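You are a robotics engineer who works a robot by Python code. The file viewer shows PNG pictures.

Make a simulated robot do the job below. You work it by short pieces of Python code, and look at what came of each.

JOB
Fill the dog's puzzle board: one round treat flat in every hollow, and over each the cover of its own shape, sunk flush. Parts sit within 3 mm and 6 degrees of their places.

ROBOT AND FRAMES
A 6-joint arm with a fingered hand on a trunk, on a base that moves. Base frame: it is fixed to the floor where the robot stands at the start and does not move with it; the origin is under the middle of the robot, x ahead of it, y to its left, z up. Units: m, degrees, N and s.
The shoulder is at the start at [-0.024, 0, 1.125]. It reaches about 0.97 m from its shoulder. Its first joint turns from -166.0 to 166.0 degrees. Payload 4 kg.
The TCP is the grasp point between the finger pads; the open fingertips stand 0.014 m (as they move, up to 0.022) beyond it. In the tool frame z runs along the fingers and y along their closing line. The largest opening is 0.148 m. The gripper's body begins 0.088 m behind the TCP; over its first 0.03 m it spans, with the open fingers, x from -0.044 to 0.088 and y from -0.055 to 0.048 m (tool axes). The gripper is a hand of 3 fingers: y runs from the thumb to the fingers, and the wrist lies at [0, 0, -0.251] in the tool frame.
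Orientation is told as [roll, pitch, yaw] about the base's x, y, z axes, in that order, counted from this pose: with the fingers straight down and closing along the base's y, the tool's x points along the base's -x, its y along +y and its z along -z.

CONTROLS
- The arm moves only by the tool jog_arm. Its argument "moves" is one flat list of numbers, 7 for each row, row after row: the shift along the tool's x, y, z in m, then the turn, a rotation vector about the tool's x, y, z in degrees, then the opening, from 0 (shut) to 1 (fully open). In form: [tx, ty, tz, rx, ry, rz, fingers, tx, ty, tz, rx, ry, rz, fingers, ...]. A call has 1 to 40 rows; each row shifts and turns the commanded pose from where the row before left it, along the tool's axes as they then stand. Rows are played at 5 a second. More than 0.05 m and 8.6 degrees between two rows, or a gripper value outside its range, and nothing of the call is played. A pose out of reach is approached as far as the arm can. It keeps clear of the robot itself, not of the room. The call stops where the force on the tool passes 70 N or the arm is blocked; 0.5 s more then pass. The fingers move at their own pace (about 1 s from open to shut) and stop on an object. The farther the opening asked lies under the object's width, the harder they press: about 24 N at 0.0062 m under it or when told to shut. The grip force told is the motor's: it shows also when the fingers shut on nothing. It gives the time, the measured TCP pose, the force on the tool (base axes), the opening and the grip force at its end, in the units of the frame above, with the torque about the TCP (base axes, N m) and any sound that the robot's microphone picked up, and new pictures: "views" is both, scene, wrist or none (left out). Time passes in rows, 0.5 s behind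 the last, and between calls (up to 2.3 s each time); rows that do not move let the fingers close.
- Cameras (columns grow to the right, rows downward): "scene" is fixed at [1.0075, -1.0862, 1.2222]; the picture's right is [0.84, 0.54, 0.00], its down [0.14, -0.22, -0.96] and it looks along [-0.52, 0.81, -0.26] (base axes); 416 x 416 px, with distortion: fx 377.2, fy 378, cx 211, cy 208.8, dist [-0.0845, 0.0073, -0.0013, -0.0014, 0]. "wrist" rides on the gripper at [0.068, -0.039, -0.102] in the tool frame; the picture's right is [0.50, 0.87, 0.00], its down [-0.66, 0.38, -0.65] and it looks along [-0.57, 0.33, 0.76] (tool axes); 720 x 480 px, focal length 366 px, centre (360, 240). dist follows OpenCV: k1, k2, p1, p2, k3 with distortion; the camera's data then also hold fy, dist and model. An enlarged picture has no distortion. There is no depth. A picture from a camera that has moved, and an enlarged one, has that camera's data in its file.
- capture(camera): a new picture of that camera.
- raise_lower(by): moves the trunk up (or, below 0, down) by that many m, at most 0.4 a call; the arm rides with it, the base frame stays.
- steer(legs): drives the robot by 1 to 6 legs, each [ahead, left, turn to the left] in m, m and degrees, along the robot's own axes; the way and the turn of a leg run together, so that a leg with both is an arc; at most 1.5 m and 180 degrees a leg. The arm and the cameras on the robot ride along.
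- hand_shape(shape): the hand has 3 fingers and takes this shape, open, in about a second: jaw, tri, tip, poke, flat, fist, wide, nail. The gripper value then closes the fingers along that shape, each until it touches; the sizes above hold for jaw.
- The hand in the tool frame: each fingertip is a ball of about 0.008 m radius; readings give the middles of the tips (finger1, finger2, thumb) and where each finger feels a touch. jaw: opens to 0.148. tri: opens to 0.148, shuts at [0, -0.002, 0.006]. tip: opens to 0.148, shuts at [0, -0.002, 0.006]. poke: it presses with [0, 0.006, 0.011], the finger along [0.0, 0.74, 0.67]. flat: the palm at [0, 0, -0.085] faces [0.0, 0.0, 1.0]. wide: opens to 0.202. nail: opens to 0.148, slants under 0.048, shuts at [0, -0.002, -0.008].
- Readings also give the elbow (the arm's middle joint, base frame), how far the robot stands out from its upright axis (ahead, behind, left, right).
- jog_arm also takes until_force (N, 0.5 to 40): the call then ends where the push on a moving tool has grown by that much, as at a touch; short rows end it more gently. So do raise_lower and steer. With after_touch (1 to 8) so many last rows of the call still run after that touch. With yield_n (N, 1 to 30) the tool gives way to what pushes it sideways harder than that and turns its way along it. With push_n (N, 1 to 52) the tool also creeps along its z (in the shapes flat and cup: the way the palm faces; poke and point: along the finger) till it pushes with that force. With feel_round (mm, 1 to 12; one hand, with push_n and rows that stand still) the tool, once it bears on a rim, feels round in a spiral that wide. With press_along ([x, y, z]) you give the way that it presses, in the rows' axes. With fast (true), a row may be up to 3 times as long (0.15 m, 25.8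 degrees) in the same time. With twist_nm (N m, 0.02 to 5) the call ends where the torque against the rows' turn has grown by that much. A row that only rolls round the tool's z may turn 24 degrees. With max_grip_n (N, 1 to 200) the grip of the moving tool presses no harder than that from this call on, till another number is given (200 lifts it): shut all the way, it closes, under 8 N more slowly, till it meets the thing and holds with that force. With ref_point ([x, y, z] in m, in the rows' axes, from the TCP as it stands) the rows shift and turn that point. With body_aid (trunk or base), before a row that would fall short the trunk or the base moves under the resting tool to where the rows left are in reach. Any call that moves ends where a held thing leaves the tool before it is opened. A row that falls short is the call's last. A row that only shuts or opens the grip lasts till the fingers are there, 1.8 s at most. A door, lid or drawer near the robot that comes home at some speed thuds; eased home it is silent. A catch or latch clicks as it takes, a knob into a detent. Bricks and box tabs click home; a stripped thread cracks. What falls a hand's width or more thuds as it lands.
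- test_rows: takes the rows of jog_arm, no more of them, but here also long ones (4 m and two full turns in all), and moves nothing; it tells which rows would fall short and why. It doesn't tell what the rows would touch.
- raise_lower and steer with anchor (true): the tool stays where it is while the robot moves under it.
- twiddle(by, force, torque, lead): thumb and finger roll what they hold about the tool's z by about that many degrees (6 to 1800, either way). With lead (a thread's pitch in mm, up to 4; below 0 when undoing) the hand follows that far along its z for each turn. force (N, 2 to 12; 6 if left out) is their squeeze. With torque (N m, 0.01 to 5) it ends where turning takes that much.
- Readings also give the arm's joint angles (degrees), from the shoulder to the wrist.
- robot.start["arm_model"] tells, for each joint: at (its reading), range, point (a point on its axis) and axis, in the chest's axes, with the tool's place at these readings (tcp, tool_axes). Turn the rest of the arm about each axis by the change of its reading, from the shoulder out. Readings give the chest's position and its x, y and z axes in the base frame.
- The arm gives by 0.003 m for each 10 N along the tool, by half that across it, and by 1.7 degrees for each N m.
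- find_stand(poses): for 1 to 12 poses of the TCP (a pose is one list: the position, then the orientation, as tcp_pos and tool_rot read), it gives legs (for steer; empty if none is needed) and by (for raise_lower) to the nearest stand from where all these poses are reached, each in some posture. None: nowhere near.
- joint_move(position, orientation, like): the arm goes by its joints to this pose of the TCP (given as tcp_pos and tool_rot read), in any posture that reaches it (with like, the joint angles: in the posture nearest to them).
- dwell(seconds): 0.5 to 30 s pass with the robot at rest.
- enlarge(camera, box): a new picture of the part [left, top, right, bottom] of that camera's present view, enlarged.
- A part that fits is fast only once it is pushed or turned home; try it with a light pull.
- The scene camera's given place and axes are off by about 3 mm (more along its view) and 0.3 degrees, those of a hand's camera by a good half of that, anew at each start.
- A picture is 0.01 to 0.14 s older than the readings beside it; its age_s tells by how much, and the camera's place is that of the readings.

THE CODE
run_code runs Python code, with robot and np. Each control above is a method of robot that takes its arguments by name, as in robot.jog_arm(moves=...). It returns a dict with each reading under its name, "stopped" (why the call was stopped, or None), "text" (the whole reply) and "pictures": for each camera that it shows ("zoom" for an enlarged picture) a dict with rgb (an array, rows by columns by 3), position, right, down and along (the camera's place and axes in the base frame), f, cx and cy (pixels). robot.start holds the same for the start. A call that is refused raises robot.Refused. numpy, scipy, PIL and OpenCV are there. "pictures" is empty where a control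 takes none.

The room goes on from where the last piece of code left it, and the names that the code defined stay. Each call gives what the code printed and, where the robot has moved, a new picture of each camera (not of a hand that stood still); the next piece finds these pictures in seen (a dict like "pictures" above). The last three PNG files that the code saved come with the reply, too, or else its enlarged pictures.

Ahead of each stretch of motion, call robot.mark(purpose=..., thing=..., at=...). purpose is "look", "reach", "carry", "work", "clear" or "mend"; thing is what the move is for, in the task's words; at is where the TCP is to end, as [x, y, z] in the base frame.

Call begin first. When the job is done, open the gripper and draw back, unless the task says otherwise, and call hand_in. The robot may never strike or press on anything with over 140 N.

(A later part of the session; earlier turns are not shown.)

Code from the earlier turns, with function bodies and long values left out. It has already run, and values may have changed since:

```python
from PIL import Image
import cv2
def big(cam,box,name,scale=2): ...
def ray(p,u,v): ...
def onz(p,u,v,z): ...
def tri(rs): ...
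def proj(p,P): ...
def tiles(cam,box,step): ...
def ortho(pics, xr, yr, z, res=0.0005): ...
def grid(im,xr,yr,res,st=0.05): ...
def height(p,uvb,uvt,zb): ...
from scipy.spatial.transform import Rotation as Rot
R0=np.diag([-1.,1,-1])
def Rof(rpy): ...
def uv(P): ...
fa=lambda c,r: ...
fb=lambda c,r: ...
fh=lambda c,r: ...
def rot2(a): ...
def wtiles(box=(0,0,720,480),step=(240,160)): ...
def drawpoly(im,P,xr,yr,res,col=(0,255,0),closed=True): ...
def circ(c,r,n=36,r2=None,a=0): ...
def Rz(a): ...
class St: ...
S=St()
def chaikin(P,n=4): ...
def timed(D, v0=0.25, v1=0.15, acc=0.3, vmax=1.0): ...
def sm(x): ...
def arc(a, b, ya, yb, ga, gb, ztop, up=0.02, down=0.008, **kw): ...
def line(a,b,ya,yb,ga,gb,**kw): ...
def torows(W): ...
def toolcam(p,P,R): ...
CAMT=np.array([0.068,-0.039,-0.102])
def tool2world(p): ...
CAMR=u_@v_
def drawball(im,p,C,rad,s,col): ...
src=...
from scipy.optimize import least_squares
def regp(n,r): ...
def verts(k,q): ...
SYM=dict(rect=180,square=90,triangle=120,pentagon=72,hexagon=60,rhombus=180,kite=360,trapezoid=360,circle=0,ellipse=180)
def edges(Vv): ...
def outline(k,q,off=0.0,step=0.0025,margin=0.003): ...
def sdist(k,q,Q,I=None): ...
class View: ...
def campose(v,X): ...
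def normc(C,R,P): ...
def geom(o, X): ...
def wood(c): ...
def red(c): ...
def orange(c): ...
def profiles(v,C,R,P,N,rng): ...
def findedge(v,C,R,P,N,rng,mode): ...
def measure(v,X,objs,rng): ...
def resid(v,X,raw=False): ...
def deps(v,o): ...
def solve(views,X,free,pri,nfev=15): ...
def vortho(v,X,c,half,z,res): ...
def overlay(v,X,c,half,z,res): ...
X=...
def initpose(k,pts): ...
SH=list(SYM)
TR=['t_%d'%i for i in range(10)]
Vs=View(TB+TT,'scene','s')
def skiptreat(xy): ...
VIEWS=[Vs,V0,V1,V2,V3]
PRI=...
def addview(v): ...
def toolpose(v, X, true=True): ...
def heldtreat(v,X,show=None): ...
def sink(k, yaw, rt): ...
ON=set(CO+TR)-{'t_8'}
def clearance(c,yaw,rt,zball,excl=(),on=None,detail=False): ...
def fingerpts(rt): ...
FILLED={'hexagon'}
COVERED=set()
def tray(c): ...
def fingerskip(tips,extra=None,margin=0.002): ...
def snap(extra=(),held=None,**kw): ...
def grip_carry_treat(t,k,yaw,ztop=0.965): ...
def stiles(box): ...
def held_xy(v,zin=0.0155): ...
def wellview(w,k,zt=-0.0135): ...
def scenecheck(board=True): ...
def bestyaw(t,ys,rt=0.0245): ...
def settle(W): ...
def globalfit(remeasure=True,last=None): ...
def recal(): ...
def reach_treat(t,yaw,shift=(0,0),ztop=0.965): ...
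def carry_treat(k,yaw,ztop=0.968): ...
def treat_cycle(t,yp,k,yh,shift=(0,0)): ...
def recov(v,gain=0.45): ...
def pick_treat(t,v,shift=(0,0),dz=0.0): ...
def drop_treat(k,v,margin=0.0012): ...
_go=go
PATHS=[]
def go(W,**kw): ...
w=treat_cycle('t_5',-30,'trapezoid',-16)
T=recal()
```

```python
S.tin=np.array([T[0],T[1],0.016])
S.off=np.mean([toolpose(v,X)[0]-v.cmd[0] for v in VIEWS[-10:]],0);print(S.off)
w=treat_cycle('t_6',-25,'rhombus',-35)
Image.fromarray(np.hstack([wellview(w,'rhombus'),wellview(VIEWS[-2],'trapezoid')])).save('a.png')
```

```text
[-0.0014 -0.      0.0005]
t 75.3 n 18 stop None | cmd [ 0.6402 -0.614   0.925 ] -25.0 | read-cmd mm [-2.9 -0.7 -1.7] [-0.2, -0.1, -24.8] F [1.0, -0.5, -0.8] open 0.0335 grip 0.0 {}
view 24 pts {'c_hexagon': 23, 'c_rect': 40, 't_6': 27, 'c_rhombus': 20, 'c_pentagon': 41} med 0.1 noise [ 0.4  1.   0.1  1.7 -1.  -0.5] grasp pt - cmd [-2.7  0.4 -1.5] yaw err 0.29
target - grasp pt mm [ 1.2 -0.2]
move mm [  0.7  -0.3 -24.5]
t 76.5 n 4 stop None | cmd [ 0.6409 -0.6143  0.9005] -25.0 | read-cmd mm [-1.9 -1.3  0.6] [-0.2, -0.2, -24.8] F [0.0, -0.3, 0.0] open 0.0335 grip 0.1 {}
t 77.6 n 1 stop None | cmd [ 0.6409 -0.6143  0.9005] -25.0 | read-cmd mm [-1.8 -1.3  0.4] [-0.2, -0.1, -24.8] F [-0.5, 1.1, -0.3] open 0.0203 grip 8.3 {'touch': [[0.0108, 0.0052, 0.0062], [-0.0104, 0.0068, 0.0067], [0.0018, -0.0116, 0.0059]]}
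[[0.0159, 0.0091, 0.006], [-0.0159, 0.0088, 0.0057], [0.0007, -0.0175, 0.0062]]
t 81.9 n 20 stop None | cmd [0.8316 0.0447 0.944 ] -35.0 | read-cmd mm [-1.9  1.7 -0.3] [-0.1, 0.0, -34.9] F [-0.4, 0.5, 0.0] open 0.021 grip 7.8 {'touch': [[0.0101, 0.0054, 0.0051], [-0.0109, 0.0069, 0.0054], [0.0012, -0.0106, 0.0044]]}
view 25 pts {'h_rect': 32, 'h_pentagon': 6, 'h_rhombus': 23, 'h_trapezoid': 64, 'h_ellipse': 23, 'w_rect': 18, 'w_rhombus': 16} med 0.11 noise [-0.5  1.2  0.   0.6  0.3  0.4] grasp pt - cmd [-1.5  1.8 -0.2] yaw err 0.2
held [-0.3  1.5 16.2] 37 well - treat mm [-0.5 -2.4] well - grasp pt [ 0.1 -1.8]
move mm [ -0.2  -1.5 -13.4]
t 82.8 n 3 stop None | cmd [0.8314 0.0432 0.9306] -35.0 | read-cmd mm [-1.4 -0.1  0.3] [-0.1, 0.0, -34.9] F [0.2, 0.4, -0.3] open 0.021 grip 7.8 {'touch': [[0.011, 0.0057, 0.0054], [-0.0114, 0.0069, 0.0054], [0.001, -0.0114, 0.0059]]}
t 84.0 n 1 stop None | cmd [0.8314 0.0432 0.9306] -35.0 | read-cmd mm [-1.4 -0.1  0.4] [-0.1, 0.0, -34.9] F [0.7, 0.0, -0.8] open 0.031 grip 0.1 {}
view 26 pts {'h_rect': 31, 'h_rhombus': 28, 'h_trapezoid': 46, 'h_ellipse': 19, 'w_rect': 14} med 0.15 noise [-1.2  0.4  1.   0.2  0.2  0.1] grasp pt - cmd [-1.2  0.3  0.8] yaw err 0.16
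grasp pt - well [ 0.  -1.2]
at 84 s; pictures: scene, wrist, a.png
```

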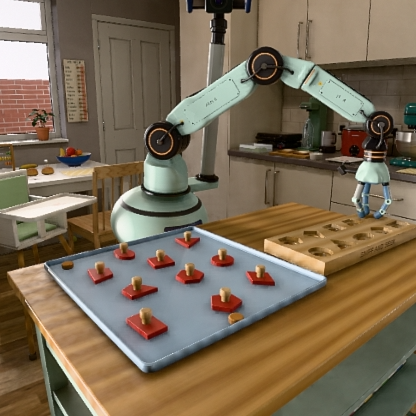

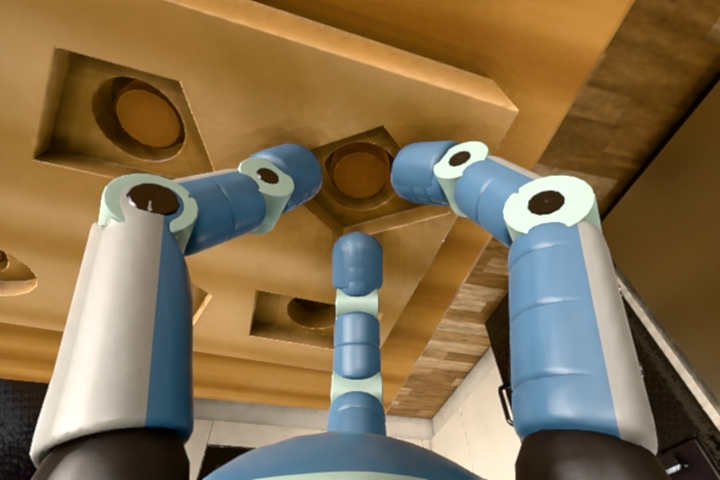

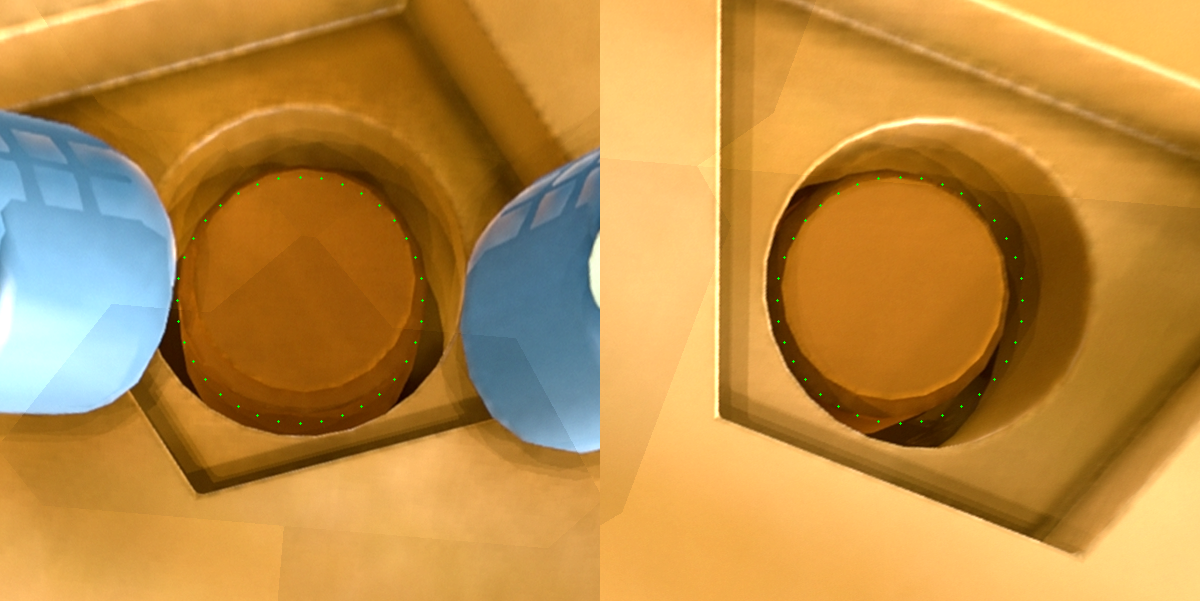

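```python
assert not scenecheck()
measure(Vs,X,TR,0.004);Y=dict(X);solve([Vs],Y,TR,PRI);print({t:np.round(1000*(Y[t]-X[t]),1).tolist() for t in TR});X['t_9']=Y['t_9'];measure(Vs,X,Vs.objs,0.0012)
for y in range(-100,-10,10): print(y,{k:round(1000*x,1) for k,x in clearance(X['t_9'],y,0.0245,X['zt'][0]+0.0085,('t_9',),detail=True).items() if x<0.03})
v=reach_treat('t_9',-62)
```

```text
scene check, doubtful: {}
{'t_0': [-0.1, 0.4], 't_1': [-0.2, 0.3], 't_2': [-0.1, 0.1], 't_3': [-0.1, 0.1], 't_4': [-0.2, 0.3], 't_5': [-0.2, 0.1], 't_6': [-0.0, -0.1], 't_7': [-0.2, 0.1], 't_8': [-0.3, 0.2], 't_9': [0.4, 0.3]}
-100 {'c_trapezoid': np.float64(28.3), 'wall': np.float64(0.1)}
-90 {'wall': np.float64(0.9)}
-80 {'wall': np.float64(2.6)}
-70 {'c_trapezoid': np.float64(30.0), 'wall': np.float64(4.9)}
-60 {'c_trapezoid': np.float64(25.7), 'wall': np.float64(4.7)}
-50 {'c_trapezoid': np.float64(20.8), 'wall': np.float64(1.9)}
-40 {'c_trapezoid': np.float64(15.6), 'wall': np.float64(0.0)}
-30 {'c_trapezoid': np.float64(10.7), 'wall': np.float64(-1.2)}
-20 {'c_trapezoid': np.float64(8.8), 'wall': np.float64(-1.7)}
t 88.9 n 23 stop None | cmd [ 0.337 -0.62   0.925] -62.0 | read-cmd mm [-0.  -0.6  0.3] [0.1, 0.1, -61.8] F [0.4, 0.1, -0.4] open 0.0331 grip 0.2 {}
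view 27 pts {'c_hexagon': 10, 'c_rect': 48, 'c_trapezoid': 29, 't_9': 26, 'c_kite': 16, 'c_ellipse': 32, 'c_square': 12} med 0.11 noise [ 1.5 -0.6 -0.5 -0.   0.2  0.9] grasp pt - cmd [ 0.3 -0.   0. ] yaw err 0.37
target - grasp pt mm [-1.5  0.1]
at 89 s; pictures: scene, wrist, a.png
```

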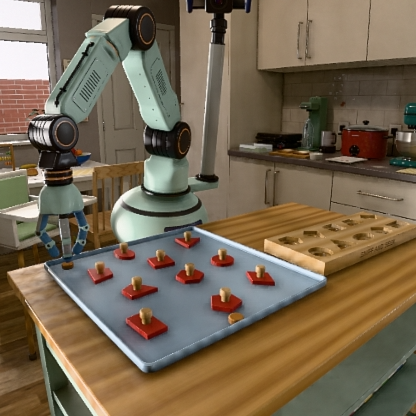

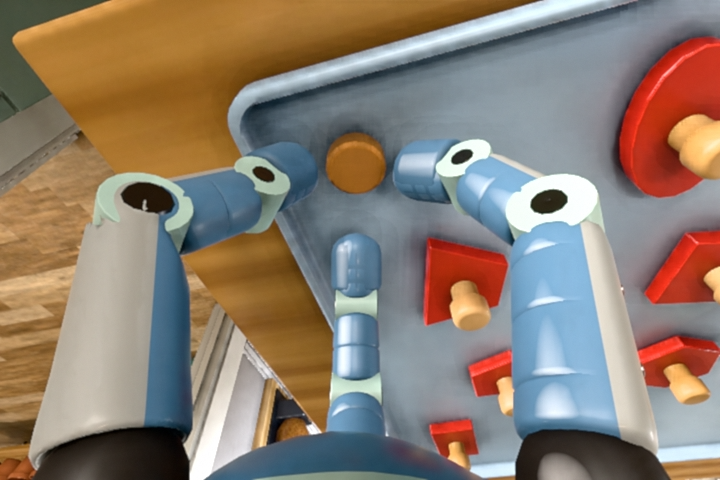

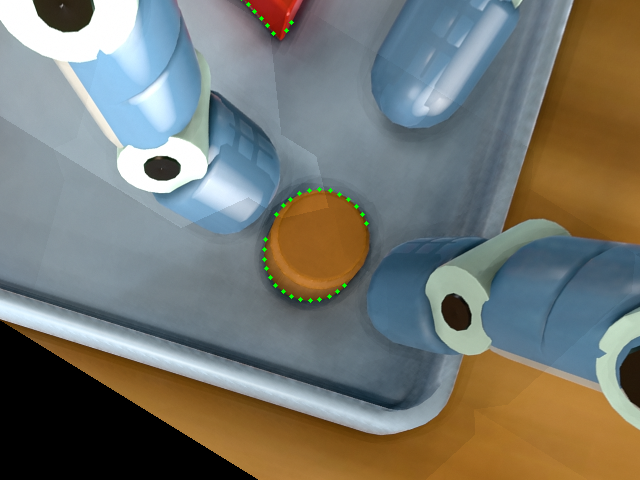

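```python
r=pick_treat('t_9',v,dz=0.0002)
assert r['wrist_force'][2]<8 and all(x is None or x[2]>0.012 for x in r.get('touch',[None])),'tip on something'
v=grip_carry_treat('t_9','rect',-22)
w=drop_treat('rect',v)
```

```text
move mm [ -0.8  -0.2 -25. ]
t 90.0 n 4 stop None | cmd [ 0.3362 -0.6201  0.9   ] -62.0 | read-cmd mm [-1.  -0.7  0.6] [0.1, 0.0, -61.8] F [0.2, -0.3, 1.2] open 0.033 grip 0.1 {'touch': [[0.0189, 0.012, 0.0146], None, None]}
t 90.7 n 1 stop None | cmd [ 0.3362 -0.6201  0.9   ] -62.0 | read-cmd mm [-1.3 -0.4  1.1] [0.1, 0.1, -61.8] F [-0.6, 0.5, 3.1] open 0.0198 grip 3.4 {'touch': [[0.014, 0.0081, 0.0107], [-0.0112, 0.0067, 0.0081], [-0.0001, -0.014, 0.0093]]}
[[0.0164, 0.0097, 0.0056], [-0.0165, 0.0101, 0.0062], [-0.0002, -0.0174, 0.0061]]
t 95.8 n 24 stop None | cmd [0.9154 0.0123 0.944 ] -22.0 | read-cmd mm [ 0.7 -1.8  0.9] [0.0, 0.2, -22.4] F [0.0, 0.3, 0.7] open 0.0229 grip 8.2 {'touch': [[0.0107, 0.0063, 0.005], [-0.0114, 0.0067, 0.0046], [0.001, -0.0119, 0.0045]]}
view 28 pts {'h_rect': 30, 'h_pentagon': 31, 'w_rect': 12} med 0.06 noise [ 0.7  0.9  0.5  0.2 -0.4  0.4] grasp pt - cmd [ 0.6 -1.   1.5] yaw err -0.34
held [-0.   0.8 15.3] 37 well - treat mm [-2.7  0.7] well - grasp pt [-2.  1.]
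move mm [ -1.3   0.2 -14.4]
t 96.7 n 3 stop None | cmd [0.9141 0.0125 0.9296] -22.0 | read-cmd mm [ 0.9 -1.9 -0.2] [0.0, 0.2, -22.4] F [-0.4, -0.2, -1.0] open 0.0229 grip 7.7 {'touch': [[0.0113, 0.0056, 0.0048], [-0.011, 0.0074, 0.0048], [0.0004, -0.0123, 0.0048]]}
t 97.8 n 1 stop None | cmd [0.9141 0.0125 0.9296] -22.0 | read-cmd mm [ 1.8 -1.1  0.5] [0.0, 0.2, -22.4] F [-0.7, -0.8, 0.6] open 0.0318 grip 0.1 {'touch': [[0.0203, 0.0059, 0.0152], None, None]}
view 29 pts {'h_rect': 32, 'h_pentagon': 34, 'h_rhombus': 16} med 0.18 noise [-1.1 -0.7 -0.3 -0.4  0.2  0.7] grasp pt - cmd [ 0.3 -0.2  0.8] yaw err -0.23
grasp pt - well [0.4 0. ]
at 98 s; pictures: scene, wrist, a.png
```

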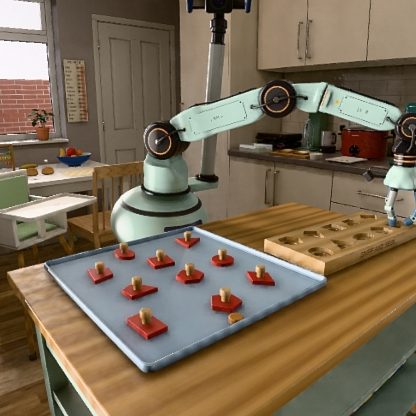

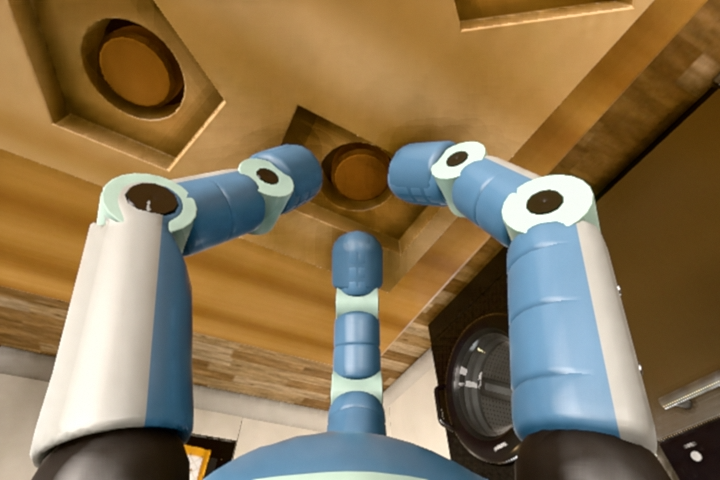

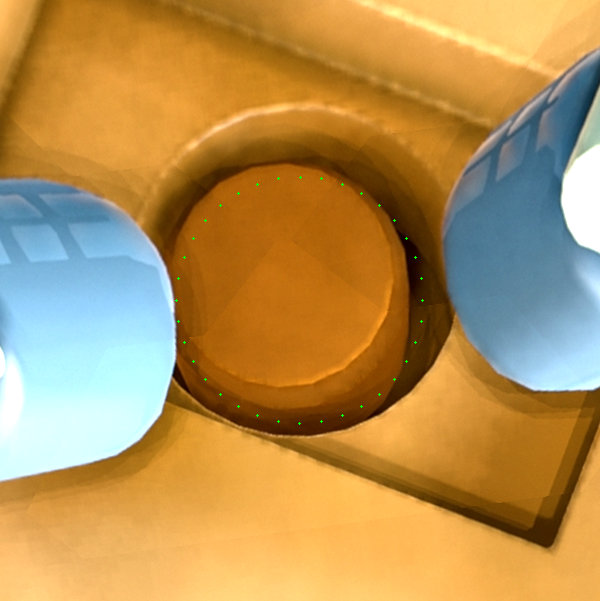

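```python
sd=globalfit(last=6)
WHEN={'hexagon':4,'kite':7,'triangle':10,'ellipse':13,'pentagon':17,'square':20,'trapezoid':23,'rhombus':26,'rect':29}
def topface(v,k,z):
    H=X['h_'+k][:2];C,R=campose(v,X)
    if np.linalg.norm(C[:2]-H)>0.125: return None
    im,xr,yr=vortho(v,X,H,(0.02,0.02),z,0.0001);g=cv2.GaussianBlur(im.astype(np.float32),(0,0),1.8)
    g=np.log(g[...,0]+g[...,1]+10);gy,gx=np.gradient(g)
    t=np.linspace(0,2*np.pi,90,endpoint=False);best=(0,)
    ok=wood(im.astype(float))&(im.sum(-1)>10)
    if ok[120:280,120:280].mean()<0.97: return None
    for r_ in (109,111,113):
        cs=np.arange(-40,41);A,B=np.meshgrid(cs,cs,indexing='ij')
        rr=np.round(200+A[...,None]+r_*np.sin(t)).astype(int);cc=np.round(200+B[...,None]+r_*np.cos(t)).astype(int)
        sc=np.clip(-(gy[rr,cc]*np.sin(t)+gx[rr,cc]*np.cos(t)),-0.005,0.02).mean(-1);i=np.unravel_index(sc.argmax(),sc.shape)
        if sc[i]>best[0]: best=(sc[i],A[i],B[i],r_)
    return np.array([H[0]-best[1]*1e-4,H[1]-best[2]*1e-4,z]),C,best[0],best[3]
z0=X['zb'][0]-0.012
TF={}
for k,n in WHEN.items():
    TF[k]=[]
    for v in VIEWS:
        if v.name.isdigit() and int(v.name)>=n and v.pics:
            q=topface(v,k,z0)
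            if q is not None and q[2]>0.006: TF[k].append((v.name,)+q)
    print(k,[(a[0],np.round(1000*(a[1][:2]-X['h_'+k][:2]),1).tolist(),round(float(a[3])*1000),a[4]) for a in TF[k]])
    if len(TF[k])>1:
        x,e=tri([(a[2],(a[1]-a[2])/np.linalg.norm(a[1]-a[2])) for a in TF[k]]);print('   ',np.round(1000*(x-np.r_[X['h_'+k][:2],X['zb']]),1),np.round(1000*np.array(e),2))
```

```text
fit 10 s; med [0.24, 0.23, 0.1, 0.12, 0.16, 0.17, 0.14, 0.06, 0.11, 0.09, 0.11, 0.13, 0.1, 0.09, 0.09, 0.06, 0.06, 0.06, 0.05, 0.06, 0.1, 0.13, 0.07, 0.17, 0.15, 0.06, 0.1, 0.15, 0.08, 0.06, 0.15]
wrist [ 1.37  0.29 -0.87 -0.37  1.52  0.36] [0.3  1.2  1.41 0.32 0.41 0.44]; scene [ 2.46 -0.76  1.08  0.78 -4.66 -0.92] [0.73 1.78 0.84 0.49 0.74 0.35]; zb [914.04] [1.83]; zt [884.78] [1.83]; thk [7.7] [0.12]; dep [9.06] [0.03]; clr [1.04] [0.04]; tz [0.77 9.09] [0.13 0.13]; s_well [15.78] [0.02]; s_treat [12.33] [0.04]; 
{'c_rhombus': [-0.3, -0.1, -0.4], 'h_rhombus': [0.1, -0.1, -0.9], 'c_pentagon': [-0.4, -0.1, -0.4], 'h_pentagon': [-0.1, -0.2, -1.8], 'c_rect': [-0.4, -0.3, -0.5], 'h_rect': [-0.0, -0.2, -1.7], 'c_hexagon': [-0.4, 0.0, -0.2], 'h_hexagon': [-0.2, -0.0, -0.8], 'c_kite': [-0.5, -0.0, -0.4], 'h_kite': [-0.1, -0.0, -0.8], 'c_square': [-0.4, 0.1, -0.7], 'h_square': [-0.1, -0.1, -0.8], 'c_triangle': [-0.3, 0.1, -0.8], 'h_triangle': [-0.2, -0.1, -0.9], 'c_trapezoid': [-0.9, 0.4, 0.7], 'h_trapezoid': [-0.0, -0.1, -0.2], 'c_circle': [-0.3, 0.0, -0.0], 'c_ellipse': [-0.9, 0.7, 6.3], 'h_circle': [-0.2, -0.1, -0.0], 'h_ellipse': [-0.1, -0.1, -3.9]}
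hexagon [('4', [-0.3, -1.0], 18, 113), ('6', [-0.1, -2.1], 20, 111)]
    [ -0.7  -1.2 -10.9] [0.26 0.26]
kite [('7', [2.0, 1.0], 18, 109), ('9', [1.8, 1.2], 20, 109), ('10', [2.0, 1.3], 20, 109), ('19', [2.1, 1.0], 20, 109), ('20', [2.1, 1.0], 20, 109)]
    [  2.    1.1 -11.8] [0.11 0.13 0.09 0.07 0.06]
triangle [('10', [0.6, 0.6], 19, 109)]
ellipse [('13', [1.0, -0.4], 20, 109)]
pentagon [('17', [1.2, -1.0], 18, 111), ('28', [1.0, -1.5], 20, 109), ('29', [1.2, -1.5], 20, 109)]
    [  0.9  -1.2 -11.5] [0.04 0.1  0.07]
square [('20', [0.2, 0.3], 20, 109), ('22', [0.3, 0.3], 20, 109), ('23', [0.4, 0.3], 20, 109)]
    [  0.4   0.3 -12.1] [0.08 0.03 0.08]
trapezoid [('23', [0.8, 1.6], 20, 109), ('25', [0.8, 1.7], 20, 109), ('26', [0.8, 1.7], 20, 109)]
    [  0.9   1.6 -12.1] [0.02 0.01 0.01]
rhombus [('26', [1.0, -0.6], 17, 109)]
rect [('29', [1.5, 1.8], 19, 109)]
at 98 s; pictures: none, as the robot has not moved
```

```python
src2=r'''
def geom(o,X):
    t,k=o.split('_')[:2]
    if t=='h': return k,X['s_'+k],X['clr'][0],X[o],X['zb'][0],None
    if t=='b': return 'rect',X['s_board'],0,X[o],X['zb'][0],None
    if t=='p': return k,X['s_'+k],0,X[o][:3],X['zb'][0]+X[o][3],None
    if t=='w': return 'circle',X['s_well'],0,X['h_'+k],X['zb'][0]-X['dep'][0],None
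    if t=='c': return k,X['s_'+k],0,X[o],X['zt'][0]+X['thk'][0],X['zt'][0]
    if t=='t': return 'circle',X['s_treat'],0,np.r_[X[o],0],X['zt'][0]+X['tz'][1],X['zt'][0]+X['tz'][0]
def deps(v,o):
    t,k=o.split('_')[:2];b=[v.cam,'v_'+v.name]
    return b+{'h':['s_'+k,'clr',o,'zb'],'b':['s_board',o,'zb'],'p':['s_'+k,o,'zb'],'w':['s_well','h_'+k,'zb','dep'],'c':['s_'+k,o,'zt','thk'],'t':['s_treat',o,'zt','tz']}[t]
def measure(v,X,objs,rng):
    C,R=campose(v,X);v.obs=[]
    for o in objs:
        k,q,off,pose,zt,zb=geom(o,X);P,N,I=outline(k,q,off,**(dict(step=0.005,margin=0.005) if o[0]=='b' else {}));r2=rot2(np.degrees(pose[2]))
        P=P@r2.T+pose[:2];N=N@r2.T;facing=((C[:2]-P)*N).sum(1)>0
        low=facing&(zb is not None);z=np.where(low,zb if zb is not None else zt,zt)
        P3=np.c_[P,z];N3=np.c_[N,0*z]
        xy,ok,w=findedge(v,C,R,P3,N3,rng,{'h':'wood','w':'wood','b':'wood','c':'red','p':'redany','t':'orange'}[o[0]])
        slope=np.abs(((C[:2]-P)*N).sum(1))/(C[2]-z)
        if o[0] in'hw': ok&=facing|(slope*0.009>rng*1.2)|(slope<0)
        if o[0]=='b': ok&=((~facing)|(slope*0.03>rng*1.2))&(np.linalg.norm(P-C[:2],axis=1)<(0.3 if v.cam=='wrist' else 9));w=w*0.7
        if o[0]=='p': ok&=~facing
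        if o[0]=='w':
            kk,qq,of2,po2,z2,_=geom('h'+o[1:],X);A=P3+(C-P3)*((z2-z)/(C[2]-z))[:,None]
            ok&=sdist(kk,qq,(A[:,:2]-po2[:2])@r2)<of2-0.002
        if v.skip is not None: ok&=~v.skip(xy)
        if ok.sum()>=4: v.obs.append((o,np.c_[xy[ok],np.ones(ok.sum())],I[ok],low[ok],w[ok]))
'''
exec(src2)
hc=np.mean([X['h_'+k][:2] for k in SH],0)
X['b_board']=np.r_[hc,np.radians(-21.2)];X['s_board']=np.array([0.0887,0.211])
for v in VIEWS:
    if 'b_board' not in v.objs: v.objs=list(v.objs)+['b_board']
bv=[v for v in VIEWS if v.name in('3','6','9','12','16','19','22','25','28','1')]
for rng in (0.004,0.002):
    for v in bv: measure(v,X,v.objs,rng)
    solve(bv,X,['b_board','s_board'],PRI)
print(X['b_board'],np.degrees(X['b_board'][2]),X['s_board'],hc)
sd=globalfit()
print([(v.name,len(o[1]),round(1000*float(np.median(np.abs(e))),2)) for v in VIEWS for o,e in zip(v.obs,resid(v,X,True)) if o[0]=='b_board'])
r2=rot2(np.degrees(X['b_board'][2]))
for k in SH:
    d=np.degrees(X['h_'+k][2]-X['c_'+k][2]);s=SYM[k]
    print(k,np.round(1000*((X['h_'+k][:2]-X['b_board'][:2])@r2),2),round(np.degrees(X['h_'+k][2]-X['b_board'][2]),2),'turn',[round(d+s*j,1) for j in range(-6,7) if abs(d+s*j)<130] if s else '',np.round(X['s_'+k]*1000,2))
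```

```text
[ 0.8115 -0.1284 -0.3701] -21.204616195635975 [0.0897 0.2099] [ 0.8115 -0.1282]
fit 22 s; med [0.26, 0.23, 0.1, 0.13, 0.12, 0.12, 0.16, 0.06, 0.08, 0.09, 0.11, 0.12, 0.12, 0.09, 0.08, 0.06, 0.06, 0.07, 0.06, 0.08, 0.07, 0.12, 0.06, 0.14, 0.15, 0.06, 0.11, 0.15, 0.06, 0.06, 0.12]
wrist [ 1.38  0.26 -0.9  -0.65  1.54  0.49] [0.3  1.2  1.41 0.3  0.4  0.43]; scene [ 2.06 -0.88  1.35  0.59 -4.22 -1.21] [0.71 1.78 0.84 0.47 0.72 0.33]; zb [914.08] [1.83]; zt [884.79] [1.83]; thk [7.67] [0.12]; dep [9.07] [0.03]; clr [1.05] [0.04]; tz [0.72 9.04] [0.13 0.13]; s_well [15.78] [0.02]; s_treat [12.33] [0.04]; 
{'c_rhombus': [-0.0, 0.0, -0.2], 'h_rhombus': [0.0, 0.1, 0.2], 'c_pentagon': [-0.1, 0.0, -0.6], 'h_pentagon': [0.1, 0.0, -0.2], 'c_rect': [-0.1, 0.1, -0.2], 'h_rect': [0.1, 0.1, -0.2], 'c_hexagon': [-0.0, 0.0, 0.0], 'h_hexagon': [0.0, -0.0, -1.0], 'c_kite': [-0.0, 0.1, 0.4], 'h_kite': [0.0, -0.0, -0.4], 'c_square': [-0.0, 0.0, -0.1], 'h_square': [0.0, -0.0, 0.2], 'c_triangle': [0.0, 0.0, -0.3], 'h_triangle': [0.0, -0.0, -0.8], 'c_trapezoid': [-0.0, 0.1, -0.3], 'h_trapezoid': [0.0, 0.0, -0.3], 'c_circle': [-0.0, 0.0, 0.0], 'c_ellipse': [0.0, 0.0, 1.3], 'h_circle': [-0.0, -0.0, 0.0], 'h_ellipse': [0.0, -0.0, 0.5]}
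[('s', 201, 0.38), ('2', 25, 0.24), ('3', 83, 0.07), ('4', 84, 0.06), ('5', 34, 0.16), ('6', 86, 0.04), ('7', 70, 0.03), ('8', 42, 0.09), ('9', 40, 0.12), ('10', 43, 0.05), ('11', 32, 0.13), ('12', 71, 0.13), ('13', 54, 0.08), ('14', 19, 0.21), ('15', 19, 0.25), ('16', 55, 0.09), ('17', 53, 0.05), ('18', 5, 0.2), ('19', 81, 0.06), ('20', 74, 0.06), ('21', 6, 0.43), ('22', 63, 0.13), ('23', 46, 0.14), ('25', 53, 0.11), ('26', 57, 0.12), ('28', 32, 0.04), ('29', 32, 0.1)]
rect [ 44.76 167.96] -90.03 turn [np.float64(-96.5), np.float64(83.5)] [31.97 18.74]
square [-45.14   0.03] 179.95 turn [np.float64(-82.9), np.float64(7.1), np.float64(97.1)] [23.89]
triangle [ 45.02 -84.06] -60.11 turn [np.float64(-30.2), np.float64(89.8)] [37.34]
pentagon [44.92 83.97] -108.11 turn [np.float64(-91.5), np.float64(-19.5), np.float64(52.5), np.float64(124.5)] [30.36]
hexagon [ -45.12 -167.86] -150.03 turn [np.float64(-96.9), np.float64(-36.9), np.float64(23.1), np.float64(83.1)] [29.41]
rhombus [-45.05 167.99] -90.19 turn [np.float64(-99.8), np.float64(80.2)] [36.33 26.15]
kite [-45.16 -83.97] 0.03 turn [np.float64(-64.3)] [38.87 27.81 28.81 -9.94]
trapezoid [-45.09  83.98] 179.89 turn [np.float64(95.5)] [16.95 32.64 21.78 19.66]
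circle [  44.87 -167.93] 21.21 turn  [25.78]
ellipse [44.9  0. ] 89.77 turn [np.float64(-100.4), np.float64(79.6)] [32.55 20.17]
at 98 s; pictures: none, as the robot has not moved
```

```python
ZG=0.016
S.off=np.array([-0.001,0.0,0.0003])
def snap(extra=(),held=None,rngs=(0.0025,0.0012),drop=(),xskip=None):
    ex=[(np.array([-0.0,0.0,0.011]),0.0155)] if held=='treat' else None
    fs=fingerskip(S.r['fingertips'],ex)
    pics=wtiles((0,0,720,480),(240,160))
    pics.append(robot.enlarge(camera='wrist',box=[222,70,492,250] if held=='cover' else [255,85,459,221])['pictures']['zoom'])
    pics.append(robot.enlarge(camera='wrist',box=[255,150,459,286])['pictures']['zoom'])
    v=View(pics,'wrist',str(S.n));S.n+=1;addview(v);v.cmd=(S.p.copy(),S.yaw);v.fskip=fs
    v.skip=fs if xskip is None else (lambda xy:fs(xy)|xskip(xy))
    objs=['h_'+k for k in SH if k not in COVERED]+['w_'+k for k in SH if k not in FILLED]+['p_'+k for k in COVERED]+[o for o in ON]
    v.objs=[o for o in objs if o not in drop and np.linalg.norm(X['h'+o[1:] if o[0]=='w' else o][:2]-S.p[:2])<0.30]+['b_board']
    pri=dict(PRI)
    for o in extra: pri[o]=(X[o].copy(),np.array([0.001,0.001,0.03,0.0005])[:len(X[o])])
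    for rng in rngs:
        measure(v,X,v.objs,rng);v.sd=solve([v],X,['v_'+v.name,*extra],pri)
    VIEWS.append(v);P,R=toolpose(v,X);v.g=P+R@S.tin;v.yaw=np.degrees(np.arctan2(-R[1,0],-R[0,0]))
    e=resid(v,X,True)
    print('view',v.name,{o[0]:len(o[1]) for o in v.obs},'med',round(1000*np.median(np.abs(np.concatenate(e))),2),'noise',np.round(X['v_'+v.name]*1000,1),'sd',np.round(v.sd['v_'+v.name][:3],2),'tool - cmd',np.round(1000*(P-S.p),1),'yaw err',round(v.yaw-S.yaw,2))
    for w in VIEWS[:-8]:
        if w.name not in('s',): w.pics=None
    return v
OPC=0.033;ZK=0.0155
def reach_cover(k,yaw,ztop=0.975,up=0.02):
    o='c_'+k;c=X[o][:2].copy()
    print('finger clearance',clearance(c,yaw,0.025,X['zt'][0]+0.0085+ZK,(o,)))
    robot.mark(purpose='reach',thing=k+' cover',at=[float(c[0]),float(c[1]),0.916])
    W=settle(arc(S.p,[*(c-S.off[:2]),0.938],S.yaw,yaw,S.g,OPC,ztop,up=up,down=0.012))
    assert 'every row' in robot.test_rows(moves=torows(W))['text']
    r=go(W);v=snap(extra=[o])
    Image.fromarray(overlay(v,X,c,(0.06,0.08),X['zt'][0]+0.008,0.00025)).save('a.png')
    d=X[o][:2]-v.g[:2];print('target - grasp pt mm',np.round(1000*d,1),'moved',np.round(1000*(X[o][:2]-c),1))
    assert sum(len(q[1]) for q in v.obs if q[0]==o)>=18 and np.linalg.norm(d)<0.0045
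    return v
def grip_cover(k,v,force=10):
    o='c_'+k;P,R=toolpose(v,X)
    d=np.r_[X[o][:2]-v.g[:2],X['zt'][0]+ZG+ZK-P[2]]-recov(v);print('move mm',np.round(d*1000,1))
    a=S.p.copy();b=a+d
    r=go([[*b[:2],a[2]+d[2]*0.4,S.yaw,S.g],[*b[:2],a[2]+d[2]*0.85,S.yaw,S.g],[*b,S.yaw,S.g]])
    assert abs(r['wrist_force'][2])<4 and 'touch' not in r
    r=go([[*S.p,S.yaw,0.0]],max_grip_n=force);print(r['fingertips'])
    return r
assert not scenecheck()
v=reach_cover('pentagon',-15,up=0.012)
```

```text
scene check, doubtful: {}
finger clearance (np.float64(0.03143422376995009), 't_2')
t 101.6 n 18 stop None | cmd [ 0.7065 -0.5673  0.938 ] -15.0 | read-cmd mm [-2.2 -0.7  2.4] [0.1, 0.1, -15.2] F [-0.4, -0.2, -0.4] open 0.0331 grip 0.0 {}
view 30 {'h_circle': 19, 'w_circle': 9, 'c_rhombus': 10, 'c_pentagon': 39, 't_2': 4, 'b_board': 5} med 0.06 noise [-0.3  0.   1.   0.6 -0.1  0.1] sd [0.28 0.27 0.29] tool - cmd [-1.6 -0.1  1.5] yaw err -0.14
target - grasp pt mm [ 0.8 -0.2] moved [-0.   0.2]
at 102 s; pictures: scene, wrist, a.png
```

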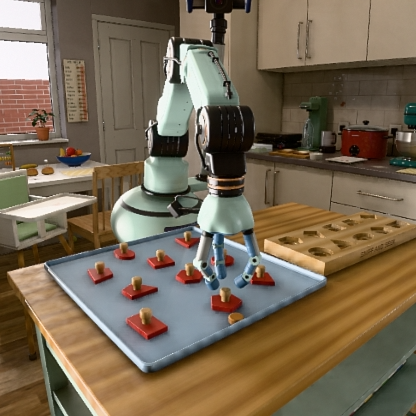

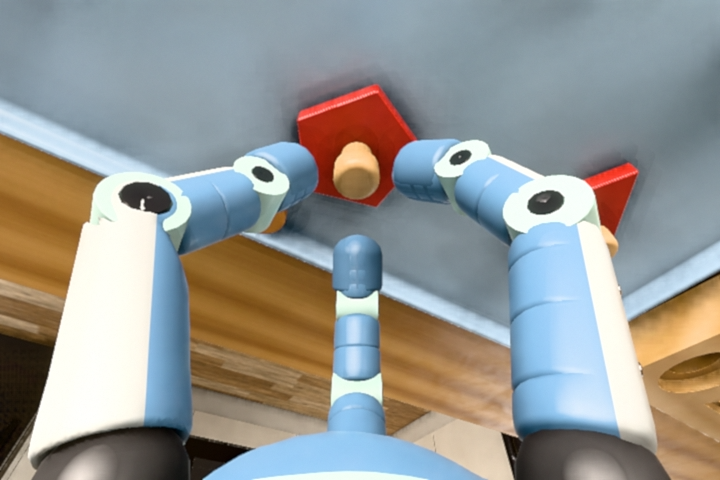

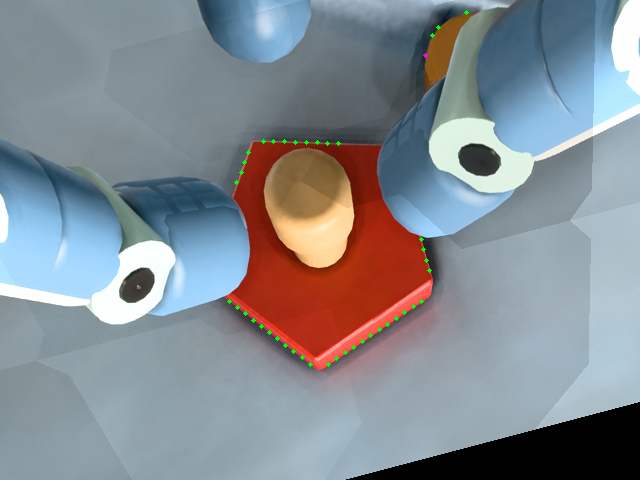

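```python
r=grip_cover('pentagon',v)
src3=r'''
def cover_R(x): return Rot.from_rotvec([x[4],x[5],0]).as_matrix()@Rz(np.degrees(x[3]))
def fitcover(v,k,x0,sig,rngs=(0.003,0.0015,0.001),show=None):
    # x = centre of the underside (3), yaw, two tilts, in the base frame
    C,R=campose(v,X);x=x0.copy();q=X['s_'+k];th=X['thk'][0]
    P,N,I=outline(k,q,step=0.0015,margin=0.0025)
    for rng in rngs:
        Rc=cover_R(x);Cl=Rc.T@(C-x[:3]);facing=((Cl[:2]-P)*N).sum(1)>0;z=np.where(facing,0,th)
        P3=np.c_[P,z]@Rc.T+x[:3];N3=np.c_[N,0*z]@Rc.T
        xy,ok,w=findedge(v,C,R,P3,N3,rng,'redany');ok&=~v.fskip(xy)
        d=np.c_[xy,np.ones(len(xy))][ok]@R.T
        def f(y):
            xx=x0+y*1e-3;Rc=cover_R(xx);Cl=Rc.T@(C-xx[:3]);dl=d@Rc
            Q=Cl[:2]+dl[:,:2]*((z[ok]-Cl[2])/dl[:,2])[:,None];e=sdist(k,q,Q,I[ok])/0.00015
            return np.r_[np.sign(e)*np.sqrt(2.25*np.log1p(e*e/2.25))*0.4,y*1e-3/sig]
        so=least_squares(f,(x-x0)*1e3,diff_step=None);x=x0+so.x*1e-3
    sd=np.sqrt(np.diag(np.linalg.inv(so.jac.T@so.jac)))
    if show:
        im,xr,yr=vortho(v,X,x,(0.05,0.06),X['zb'][0] if x[2]>X['zt'][0]+0.01 else x[2],0.00015);zz=X['zb'][0] if x[2]>X['zt'][0]+0.01 else x[2]
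        Q=C[:2]+d[:,:2]*((zz-C[2])/d[:,2])[:,None]
        for o in v.obs:
            dd=o[1]@R.T
            for p in C[:2]+dd[:,:2]*((zz-C[2])/dd[:,2])[:,None]: cv2.circle(im,(int((yr[1]-p[1])/1.5e-4),int((xr[1]-p[0])/1.5e-4)),1,(0,255,255),-1)
        for p,e in zip(Q,so.fun): cv2.circle(im,(int((yr[1]-p[1])/1.5e-4),int((xr[1]-p[0])/1.5e-4)),2,(0,255,0) if abs(e)<0.5 else (255,0,255),-1)
        Image.fromarray(im).save(show)
    Pt,Rt=toolpose(v,X);v.cx=x;v.inhand=(Rt.T@(x[:3]-Pt),Rt.T@cover_R(x));v.ncov=int(ok.sum())
    print('cover pts',ok.sum(),'edges',np.bincount(I[ok]),'in hand mm',np.round(1000*v.inhand[0],2),'yaw in hand',round(np.degrees(x[3])-v.yaw,2),'tilt deg',np.round(np.degrees(x[4:]),2),'sd',np.round(sd[:3],2),np.round(np.degrees(sd[3:]*1e-3),2),'med',round(float(np.median(np.abs(so.fun[:-6])))/0.4*0.15,3))
    return x
def predict(v,inhand):
    Pt,Rt=toolpose(v,X);Rc=Rt@inhand[1];n=Rc[:,2]
    return np.r_[Pt+Rt@inhand[0],np.arctan2(Rc[1,0],Rc[0,0]),-n[1],n[0]]
def coverskip(k,inhand,margin=0.0008):
    # rays that meet the held cover
    c=CAMR@(inhand[0]-CAMT);Rc=CAMR@inhand[1];e=X['wrist']
    Re=Rot.from_rotvec(e[3:]).as_matrix();c=Re.T@(c-e[:3]);Rc=Re.T@Rc;Cl=Rc.T@(-c)
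    def f(xy):
        dl=np.c_[xy,np.ones(len(xy))]@Rc;out=np.zeros(len(xy),bool)
        for z in (0,0.004,0.008): out|=sdist(k,X['s_'+k],Cl[:2]+dl[:,:2]*((z-Cl[2])/dl[:,2])[:,None])<margin
        return out
    return f
'''
exec(src3)
def after_grip(k):
    o='c_'+k;ON.discard(o)
    v=snap(held='cover')
    x=fitcover(v,k,np.r_[X[o][:2],X['zt'][0],X[o][2],0,0],np.array([0.002,0.002,0.0004,0.05,0.012,0.012]),show='a.png')
    S.inhand=v.inhand;return v
v=after_grip('pentagon')
zf=big('scene',[195,262,264,331],'b.png',2)
```

```text
move mm [  0.6  -0.2 -22.7]
t 102.7 n 3 stop None | cmd [ 0.7071 -0.5675  0.9153] -15.0 | read-cmd mm [-3.  -1.7  0.4] [0.0, 0.1, -15.2] F [-0.4, -0.3, 0.2] open 0.0331 grip 0.1 {}
t 104.0 n 1 stop None | cmd [ 0.7071 -0.5675  0.9153] -15.0 | read-cmd mm [-2.7 -1.4  0.4] [0.0, 0.1, -15.2] F [-0.4, 0.1, -1.0] open 0.0156 grip 10.1 {'touch': [[0.0075, 0.0035, 0.0059], [-0.0092, 0.0034, 0.0059], [-0.0004, -0.0099, 0.0054]]}
[[0.0105, 0.0061, 0.0052], [-0.0131, 0.0072, 0.0061], [0.0002, -0.0166, 0.0051]]
view 31 {'h_circle': 25, 'w_circle': 5, 'c_rhombus': 29, 'b_board': 7} med 0.14 noise [ 0.5  0.4  0.1 -0.1 -0.2  0.6] sd [0.25 0.28 0.33] tool - cmd [-2.4 -1.1  1.5] yaw err -0.19
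cover pts 42 edges [ 3  2  0 16 21] in hand mm [-0.51 -0.94 31.91] yaw in hand -94.22 tilt deg [-0.01 -0.06] sd [0.18 0.14 0.35] [0.46 0.68 0.57] med 0.006
at 104 s; pictures: scene, wrist, a.png, b.png
```

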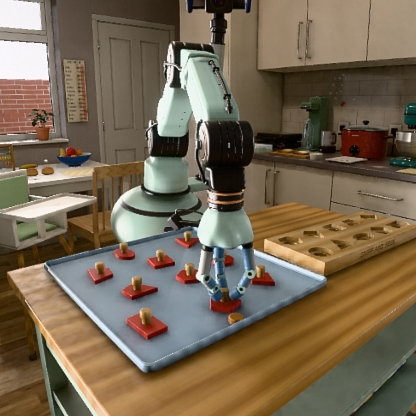

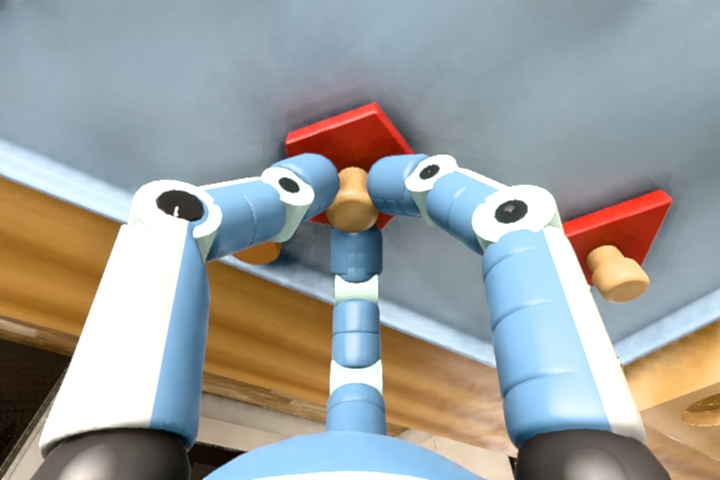

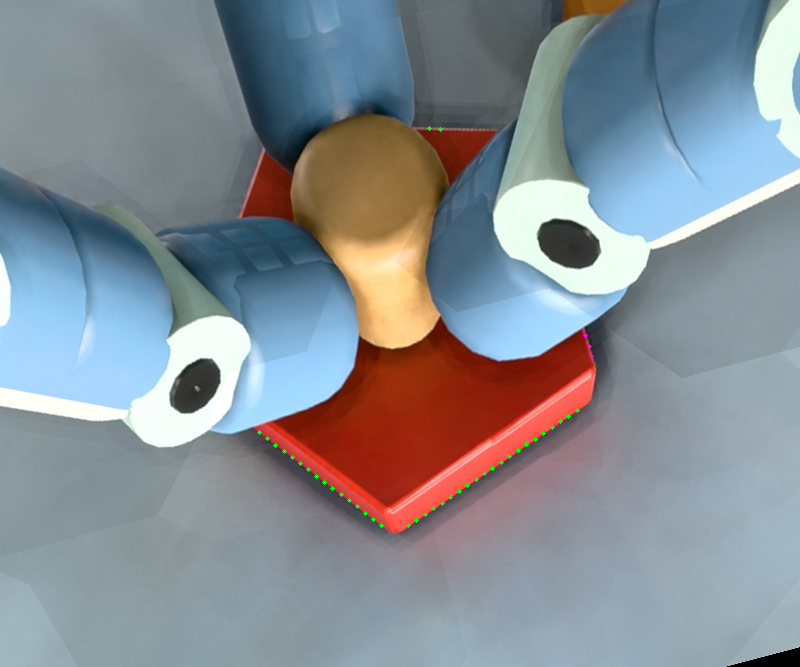

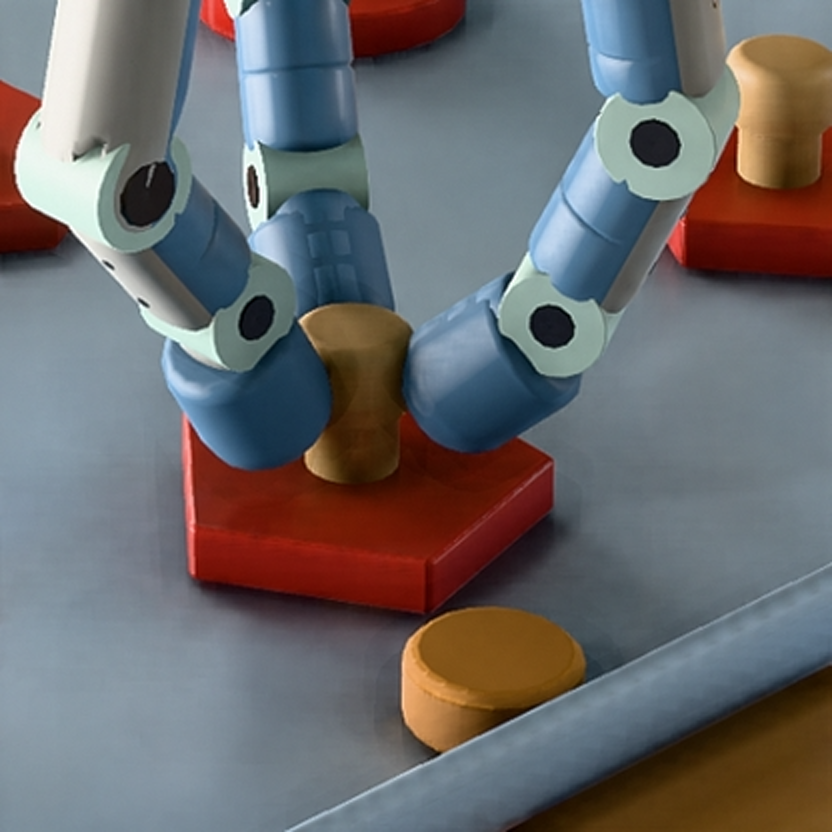

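```python
src3b=src3.replace("xy,ok,w=findedge(v,C,R,P3,N3,rng,'redany');ok&=~v.fskip(xy)",
"""xy,ok,w=findedge(v,C,R,P3,N3,rng,'redany')
        if x[2]>X['zt'][0]+0.01:
            ss,pr,_,_=profiles(v,C,R,P3,N3,rng);gq=-gaussian_filter1d(pr[...,0]-1.25*pr[...,1],4,axis=1,order=1);gq[:,np.abs(ss)>rng]=-9
            ok&=wood(pr[np.arange(len(pr)),np.minimum(gq.argmax(1)+14,len(ss)-1)])
        else: ok&=~v.fskip(xy)
        dl=np.c_[xy,np.ones(len(xy))]@R.T@Rc
        for zk in (0.012,0.02,0.025,0.029): ok&=np.linalg.norm(Cl[:2]+dl[:,:2]*((zk-Cl[2])/dl[:,2])[:,None],axis=1)>0.0102""")
exec(src3b)
def wrapsym(d,k):
    s=SYM[k]
    return 0.0 if s==0 else (d+s/2)%s-s/2
def hover_measure(k,sig=(0.0008,0.0008,0.0005,0.03,0.02,0.02)):
    v=snap(held='cover',xskip=coverskip(k,S.inhand,0.0012))
    x=fitcover(v,k,predict(v,S.inhand),np.array(sig),show='a.png')
    H=X['h_'+k];v.err=np.r_[H[:2]-x[:2],wrapsym(np.degrees(H[2]-x[3]),k)];v.gap=x[2]-0.0006-X['zb'][0]
    print('hollow - cover: mm',np.round(1000*v.err[:2],2),'deg',round(v.err[2],2),'| underside over board',round(1000*v.gap,1))
    return v
def carry_cover(k,yaw_about,ztop=0.985,gap=0.008):
    H=X['h_'+k];p,Rc=S.inhand;yh=np.degrees(np.arctan2(*(R0@Rc)[1::-1,0]))
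    yaw=yaw_about+wrapsym(np.degrees(H[2])-yh-yaw_about,k)
    tgt=np.r_[H[:2],X['zb'][0]+0.0006+gap]-Rz(yaw)@R0@p-S.off
    robot.mark(purpose='carry',thing=k+' cover',at=[float(tgt[0]),float(tgt[1]),float(tgt[2]-gap-0.009)])
    W=settle(arc(S.p,tgt,S.yaw,yaw,0,0,ztop,up=0.032,down=0.012))
    t=robot.test_rows(moves=torows(W))['text'];assert 'every row' in t,t
    r=go(W);assert 0.011<r['opening']<0.021
    v=hover_measure(k);S.inhand=v.inhand
    return v
v=carry_cover('pentagon',-34)
```

```text
t 107.6 n 17 stop None | cmd [ 0.885  -0.0652  0.9543] -35.1 | read-cmd mm [-0.6 -1.6 -0.9] [0.2, 0.1, -35.3] F [-0.2, -0.4, -0.6] open 0.0164 grip 9.9 {'touch': [[0.0056, 0.0043, 0.0063], [-0.0093, 0.0032, 0.0046], [-0.0008, -0.0101, 0.0062]]}
view 32 {'h_rect': 38, 'h_pentagon': 24, 'h_rhombus': 19, 'h_ellipse': 62, 'b_board': 35} med 0.11 noise [ 0.3  0.3  0.6 -0.6 -0.3  0.7] sd [0.15 0.18 0.13] tool - cmd [-0.6 -2.4 -0.5] yaw err -0.11
cover pts 37 edges [ 3  7  6  0 21] in hand mm [-1.39 -0.86 31.44] yaw in hand -94.17 tilt deg [ 0.2 -0.7] sd [0.27 0.17 0.39] [0.47 0.82 0.67] med 0.04
hollow - cover: mm [-1.16  2.66] deg 0.06 | underside over board 7.6
at 108 s; pictures: scene, wrist, a.png
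```

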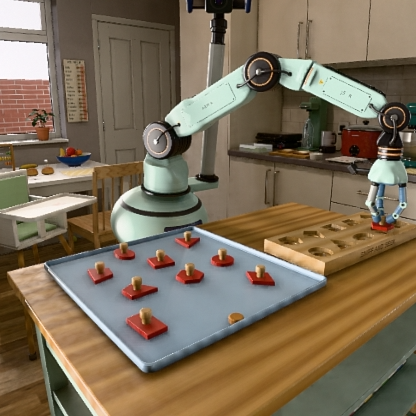

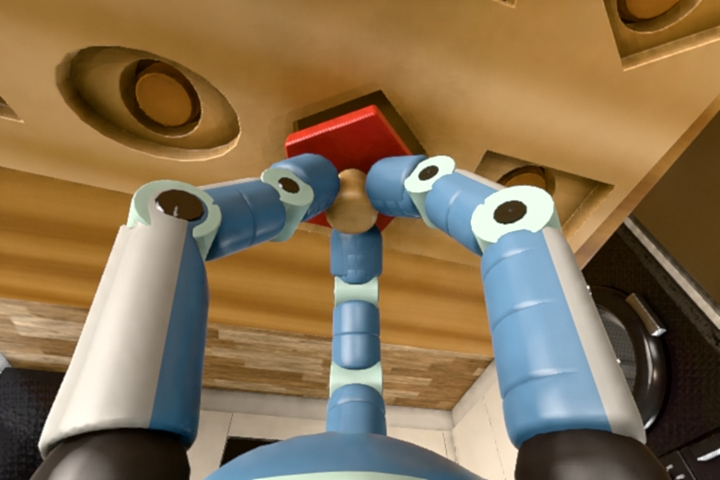

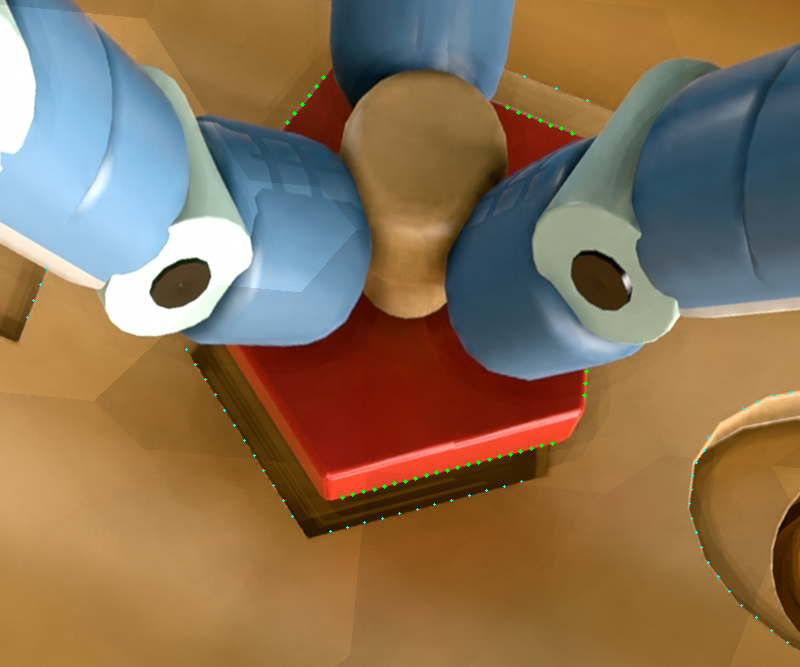

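```python
def warm(c): return (c[...,0]>c[...,2]*1.3)
_fe=src[src.index('def findedge'):src.index('def measure')].replace("ok&=red(ci)&(~red(co))&(wood(co)|tray(co))&(pk>1.0)","ok&=red(ci)&(warm(co)|tray(co))&((co[:,0]-1.25*co[:,1])<0.55*(ci[:,0]-1.25*ci[:,1]))&(pk>1.0)")
exec(_fe)
src3c=src3b.replace("ok&=wood(pr[np.arange","ok&=warm(pr[np.arange");exec(src3c)
Vg=VIEWS[-2]
x=fitcover(v,'pentagon',predict(v,Vg.inhand),np.array((0.0008,0.0008,0.0005,0.03,0.02,0.02)),show='a.png')
H=X['h_pentagon'];v.err=np.r_[H[:2]-x[:2],wrapsym(np.degrees(H[2]-x[3]),'pentagon')];v.gap=x[2]-0.0006-X['zb'][0];print(v.err,v.gap);S.inhand=v.inhand
zf=big('scene',[347,190,416,259],'b.png',2)
```

```text
cover pts 37 edges [ 3  7  6  0 21] in hand mm [-1.39 -0.86 31.44] yaw in hand -94.17 tilt deg [ 0.2 -0.7] sd [0.27 0.17 0.39] [0.47 0.82 0.67] med 0.04
[-0.0012  0.0027  0.0644] 0.007623125434651379
at 108 s; pictures: a.png, b.png
```

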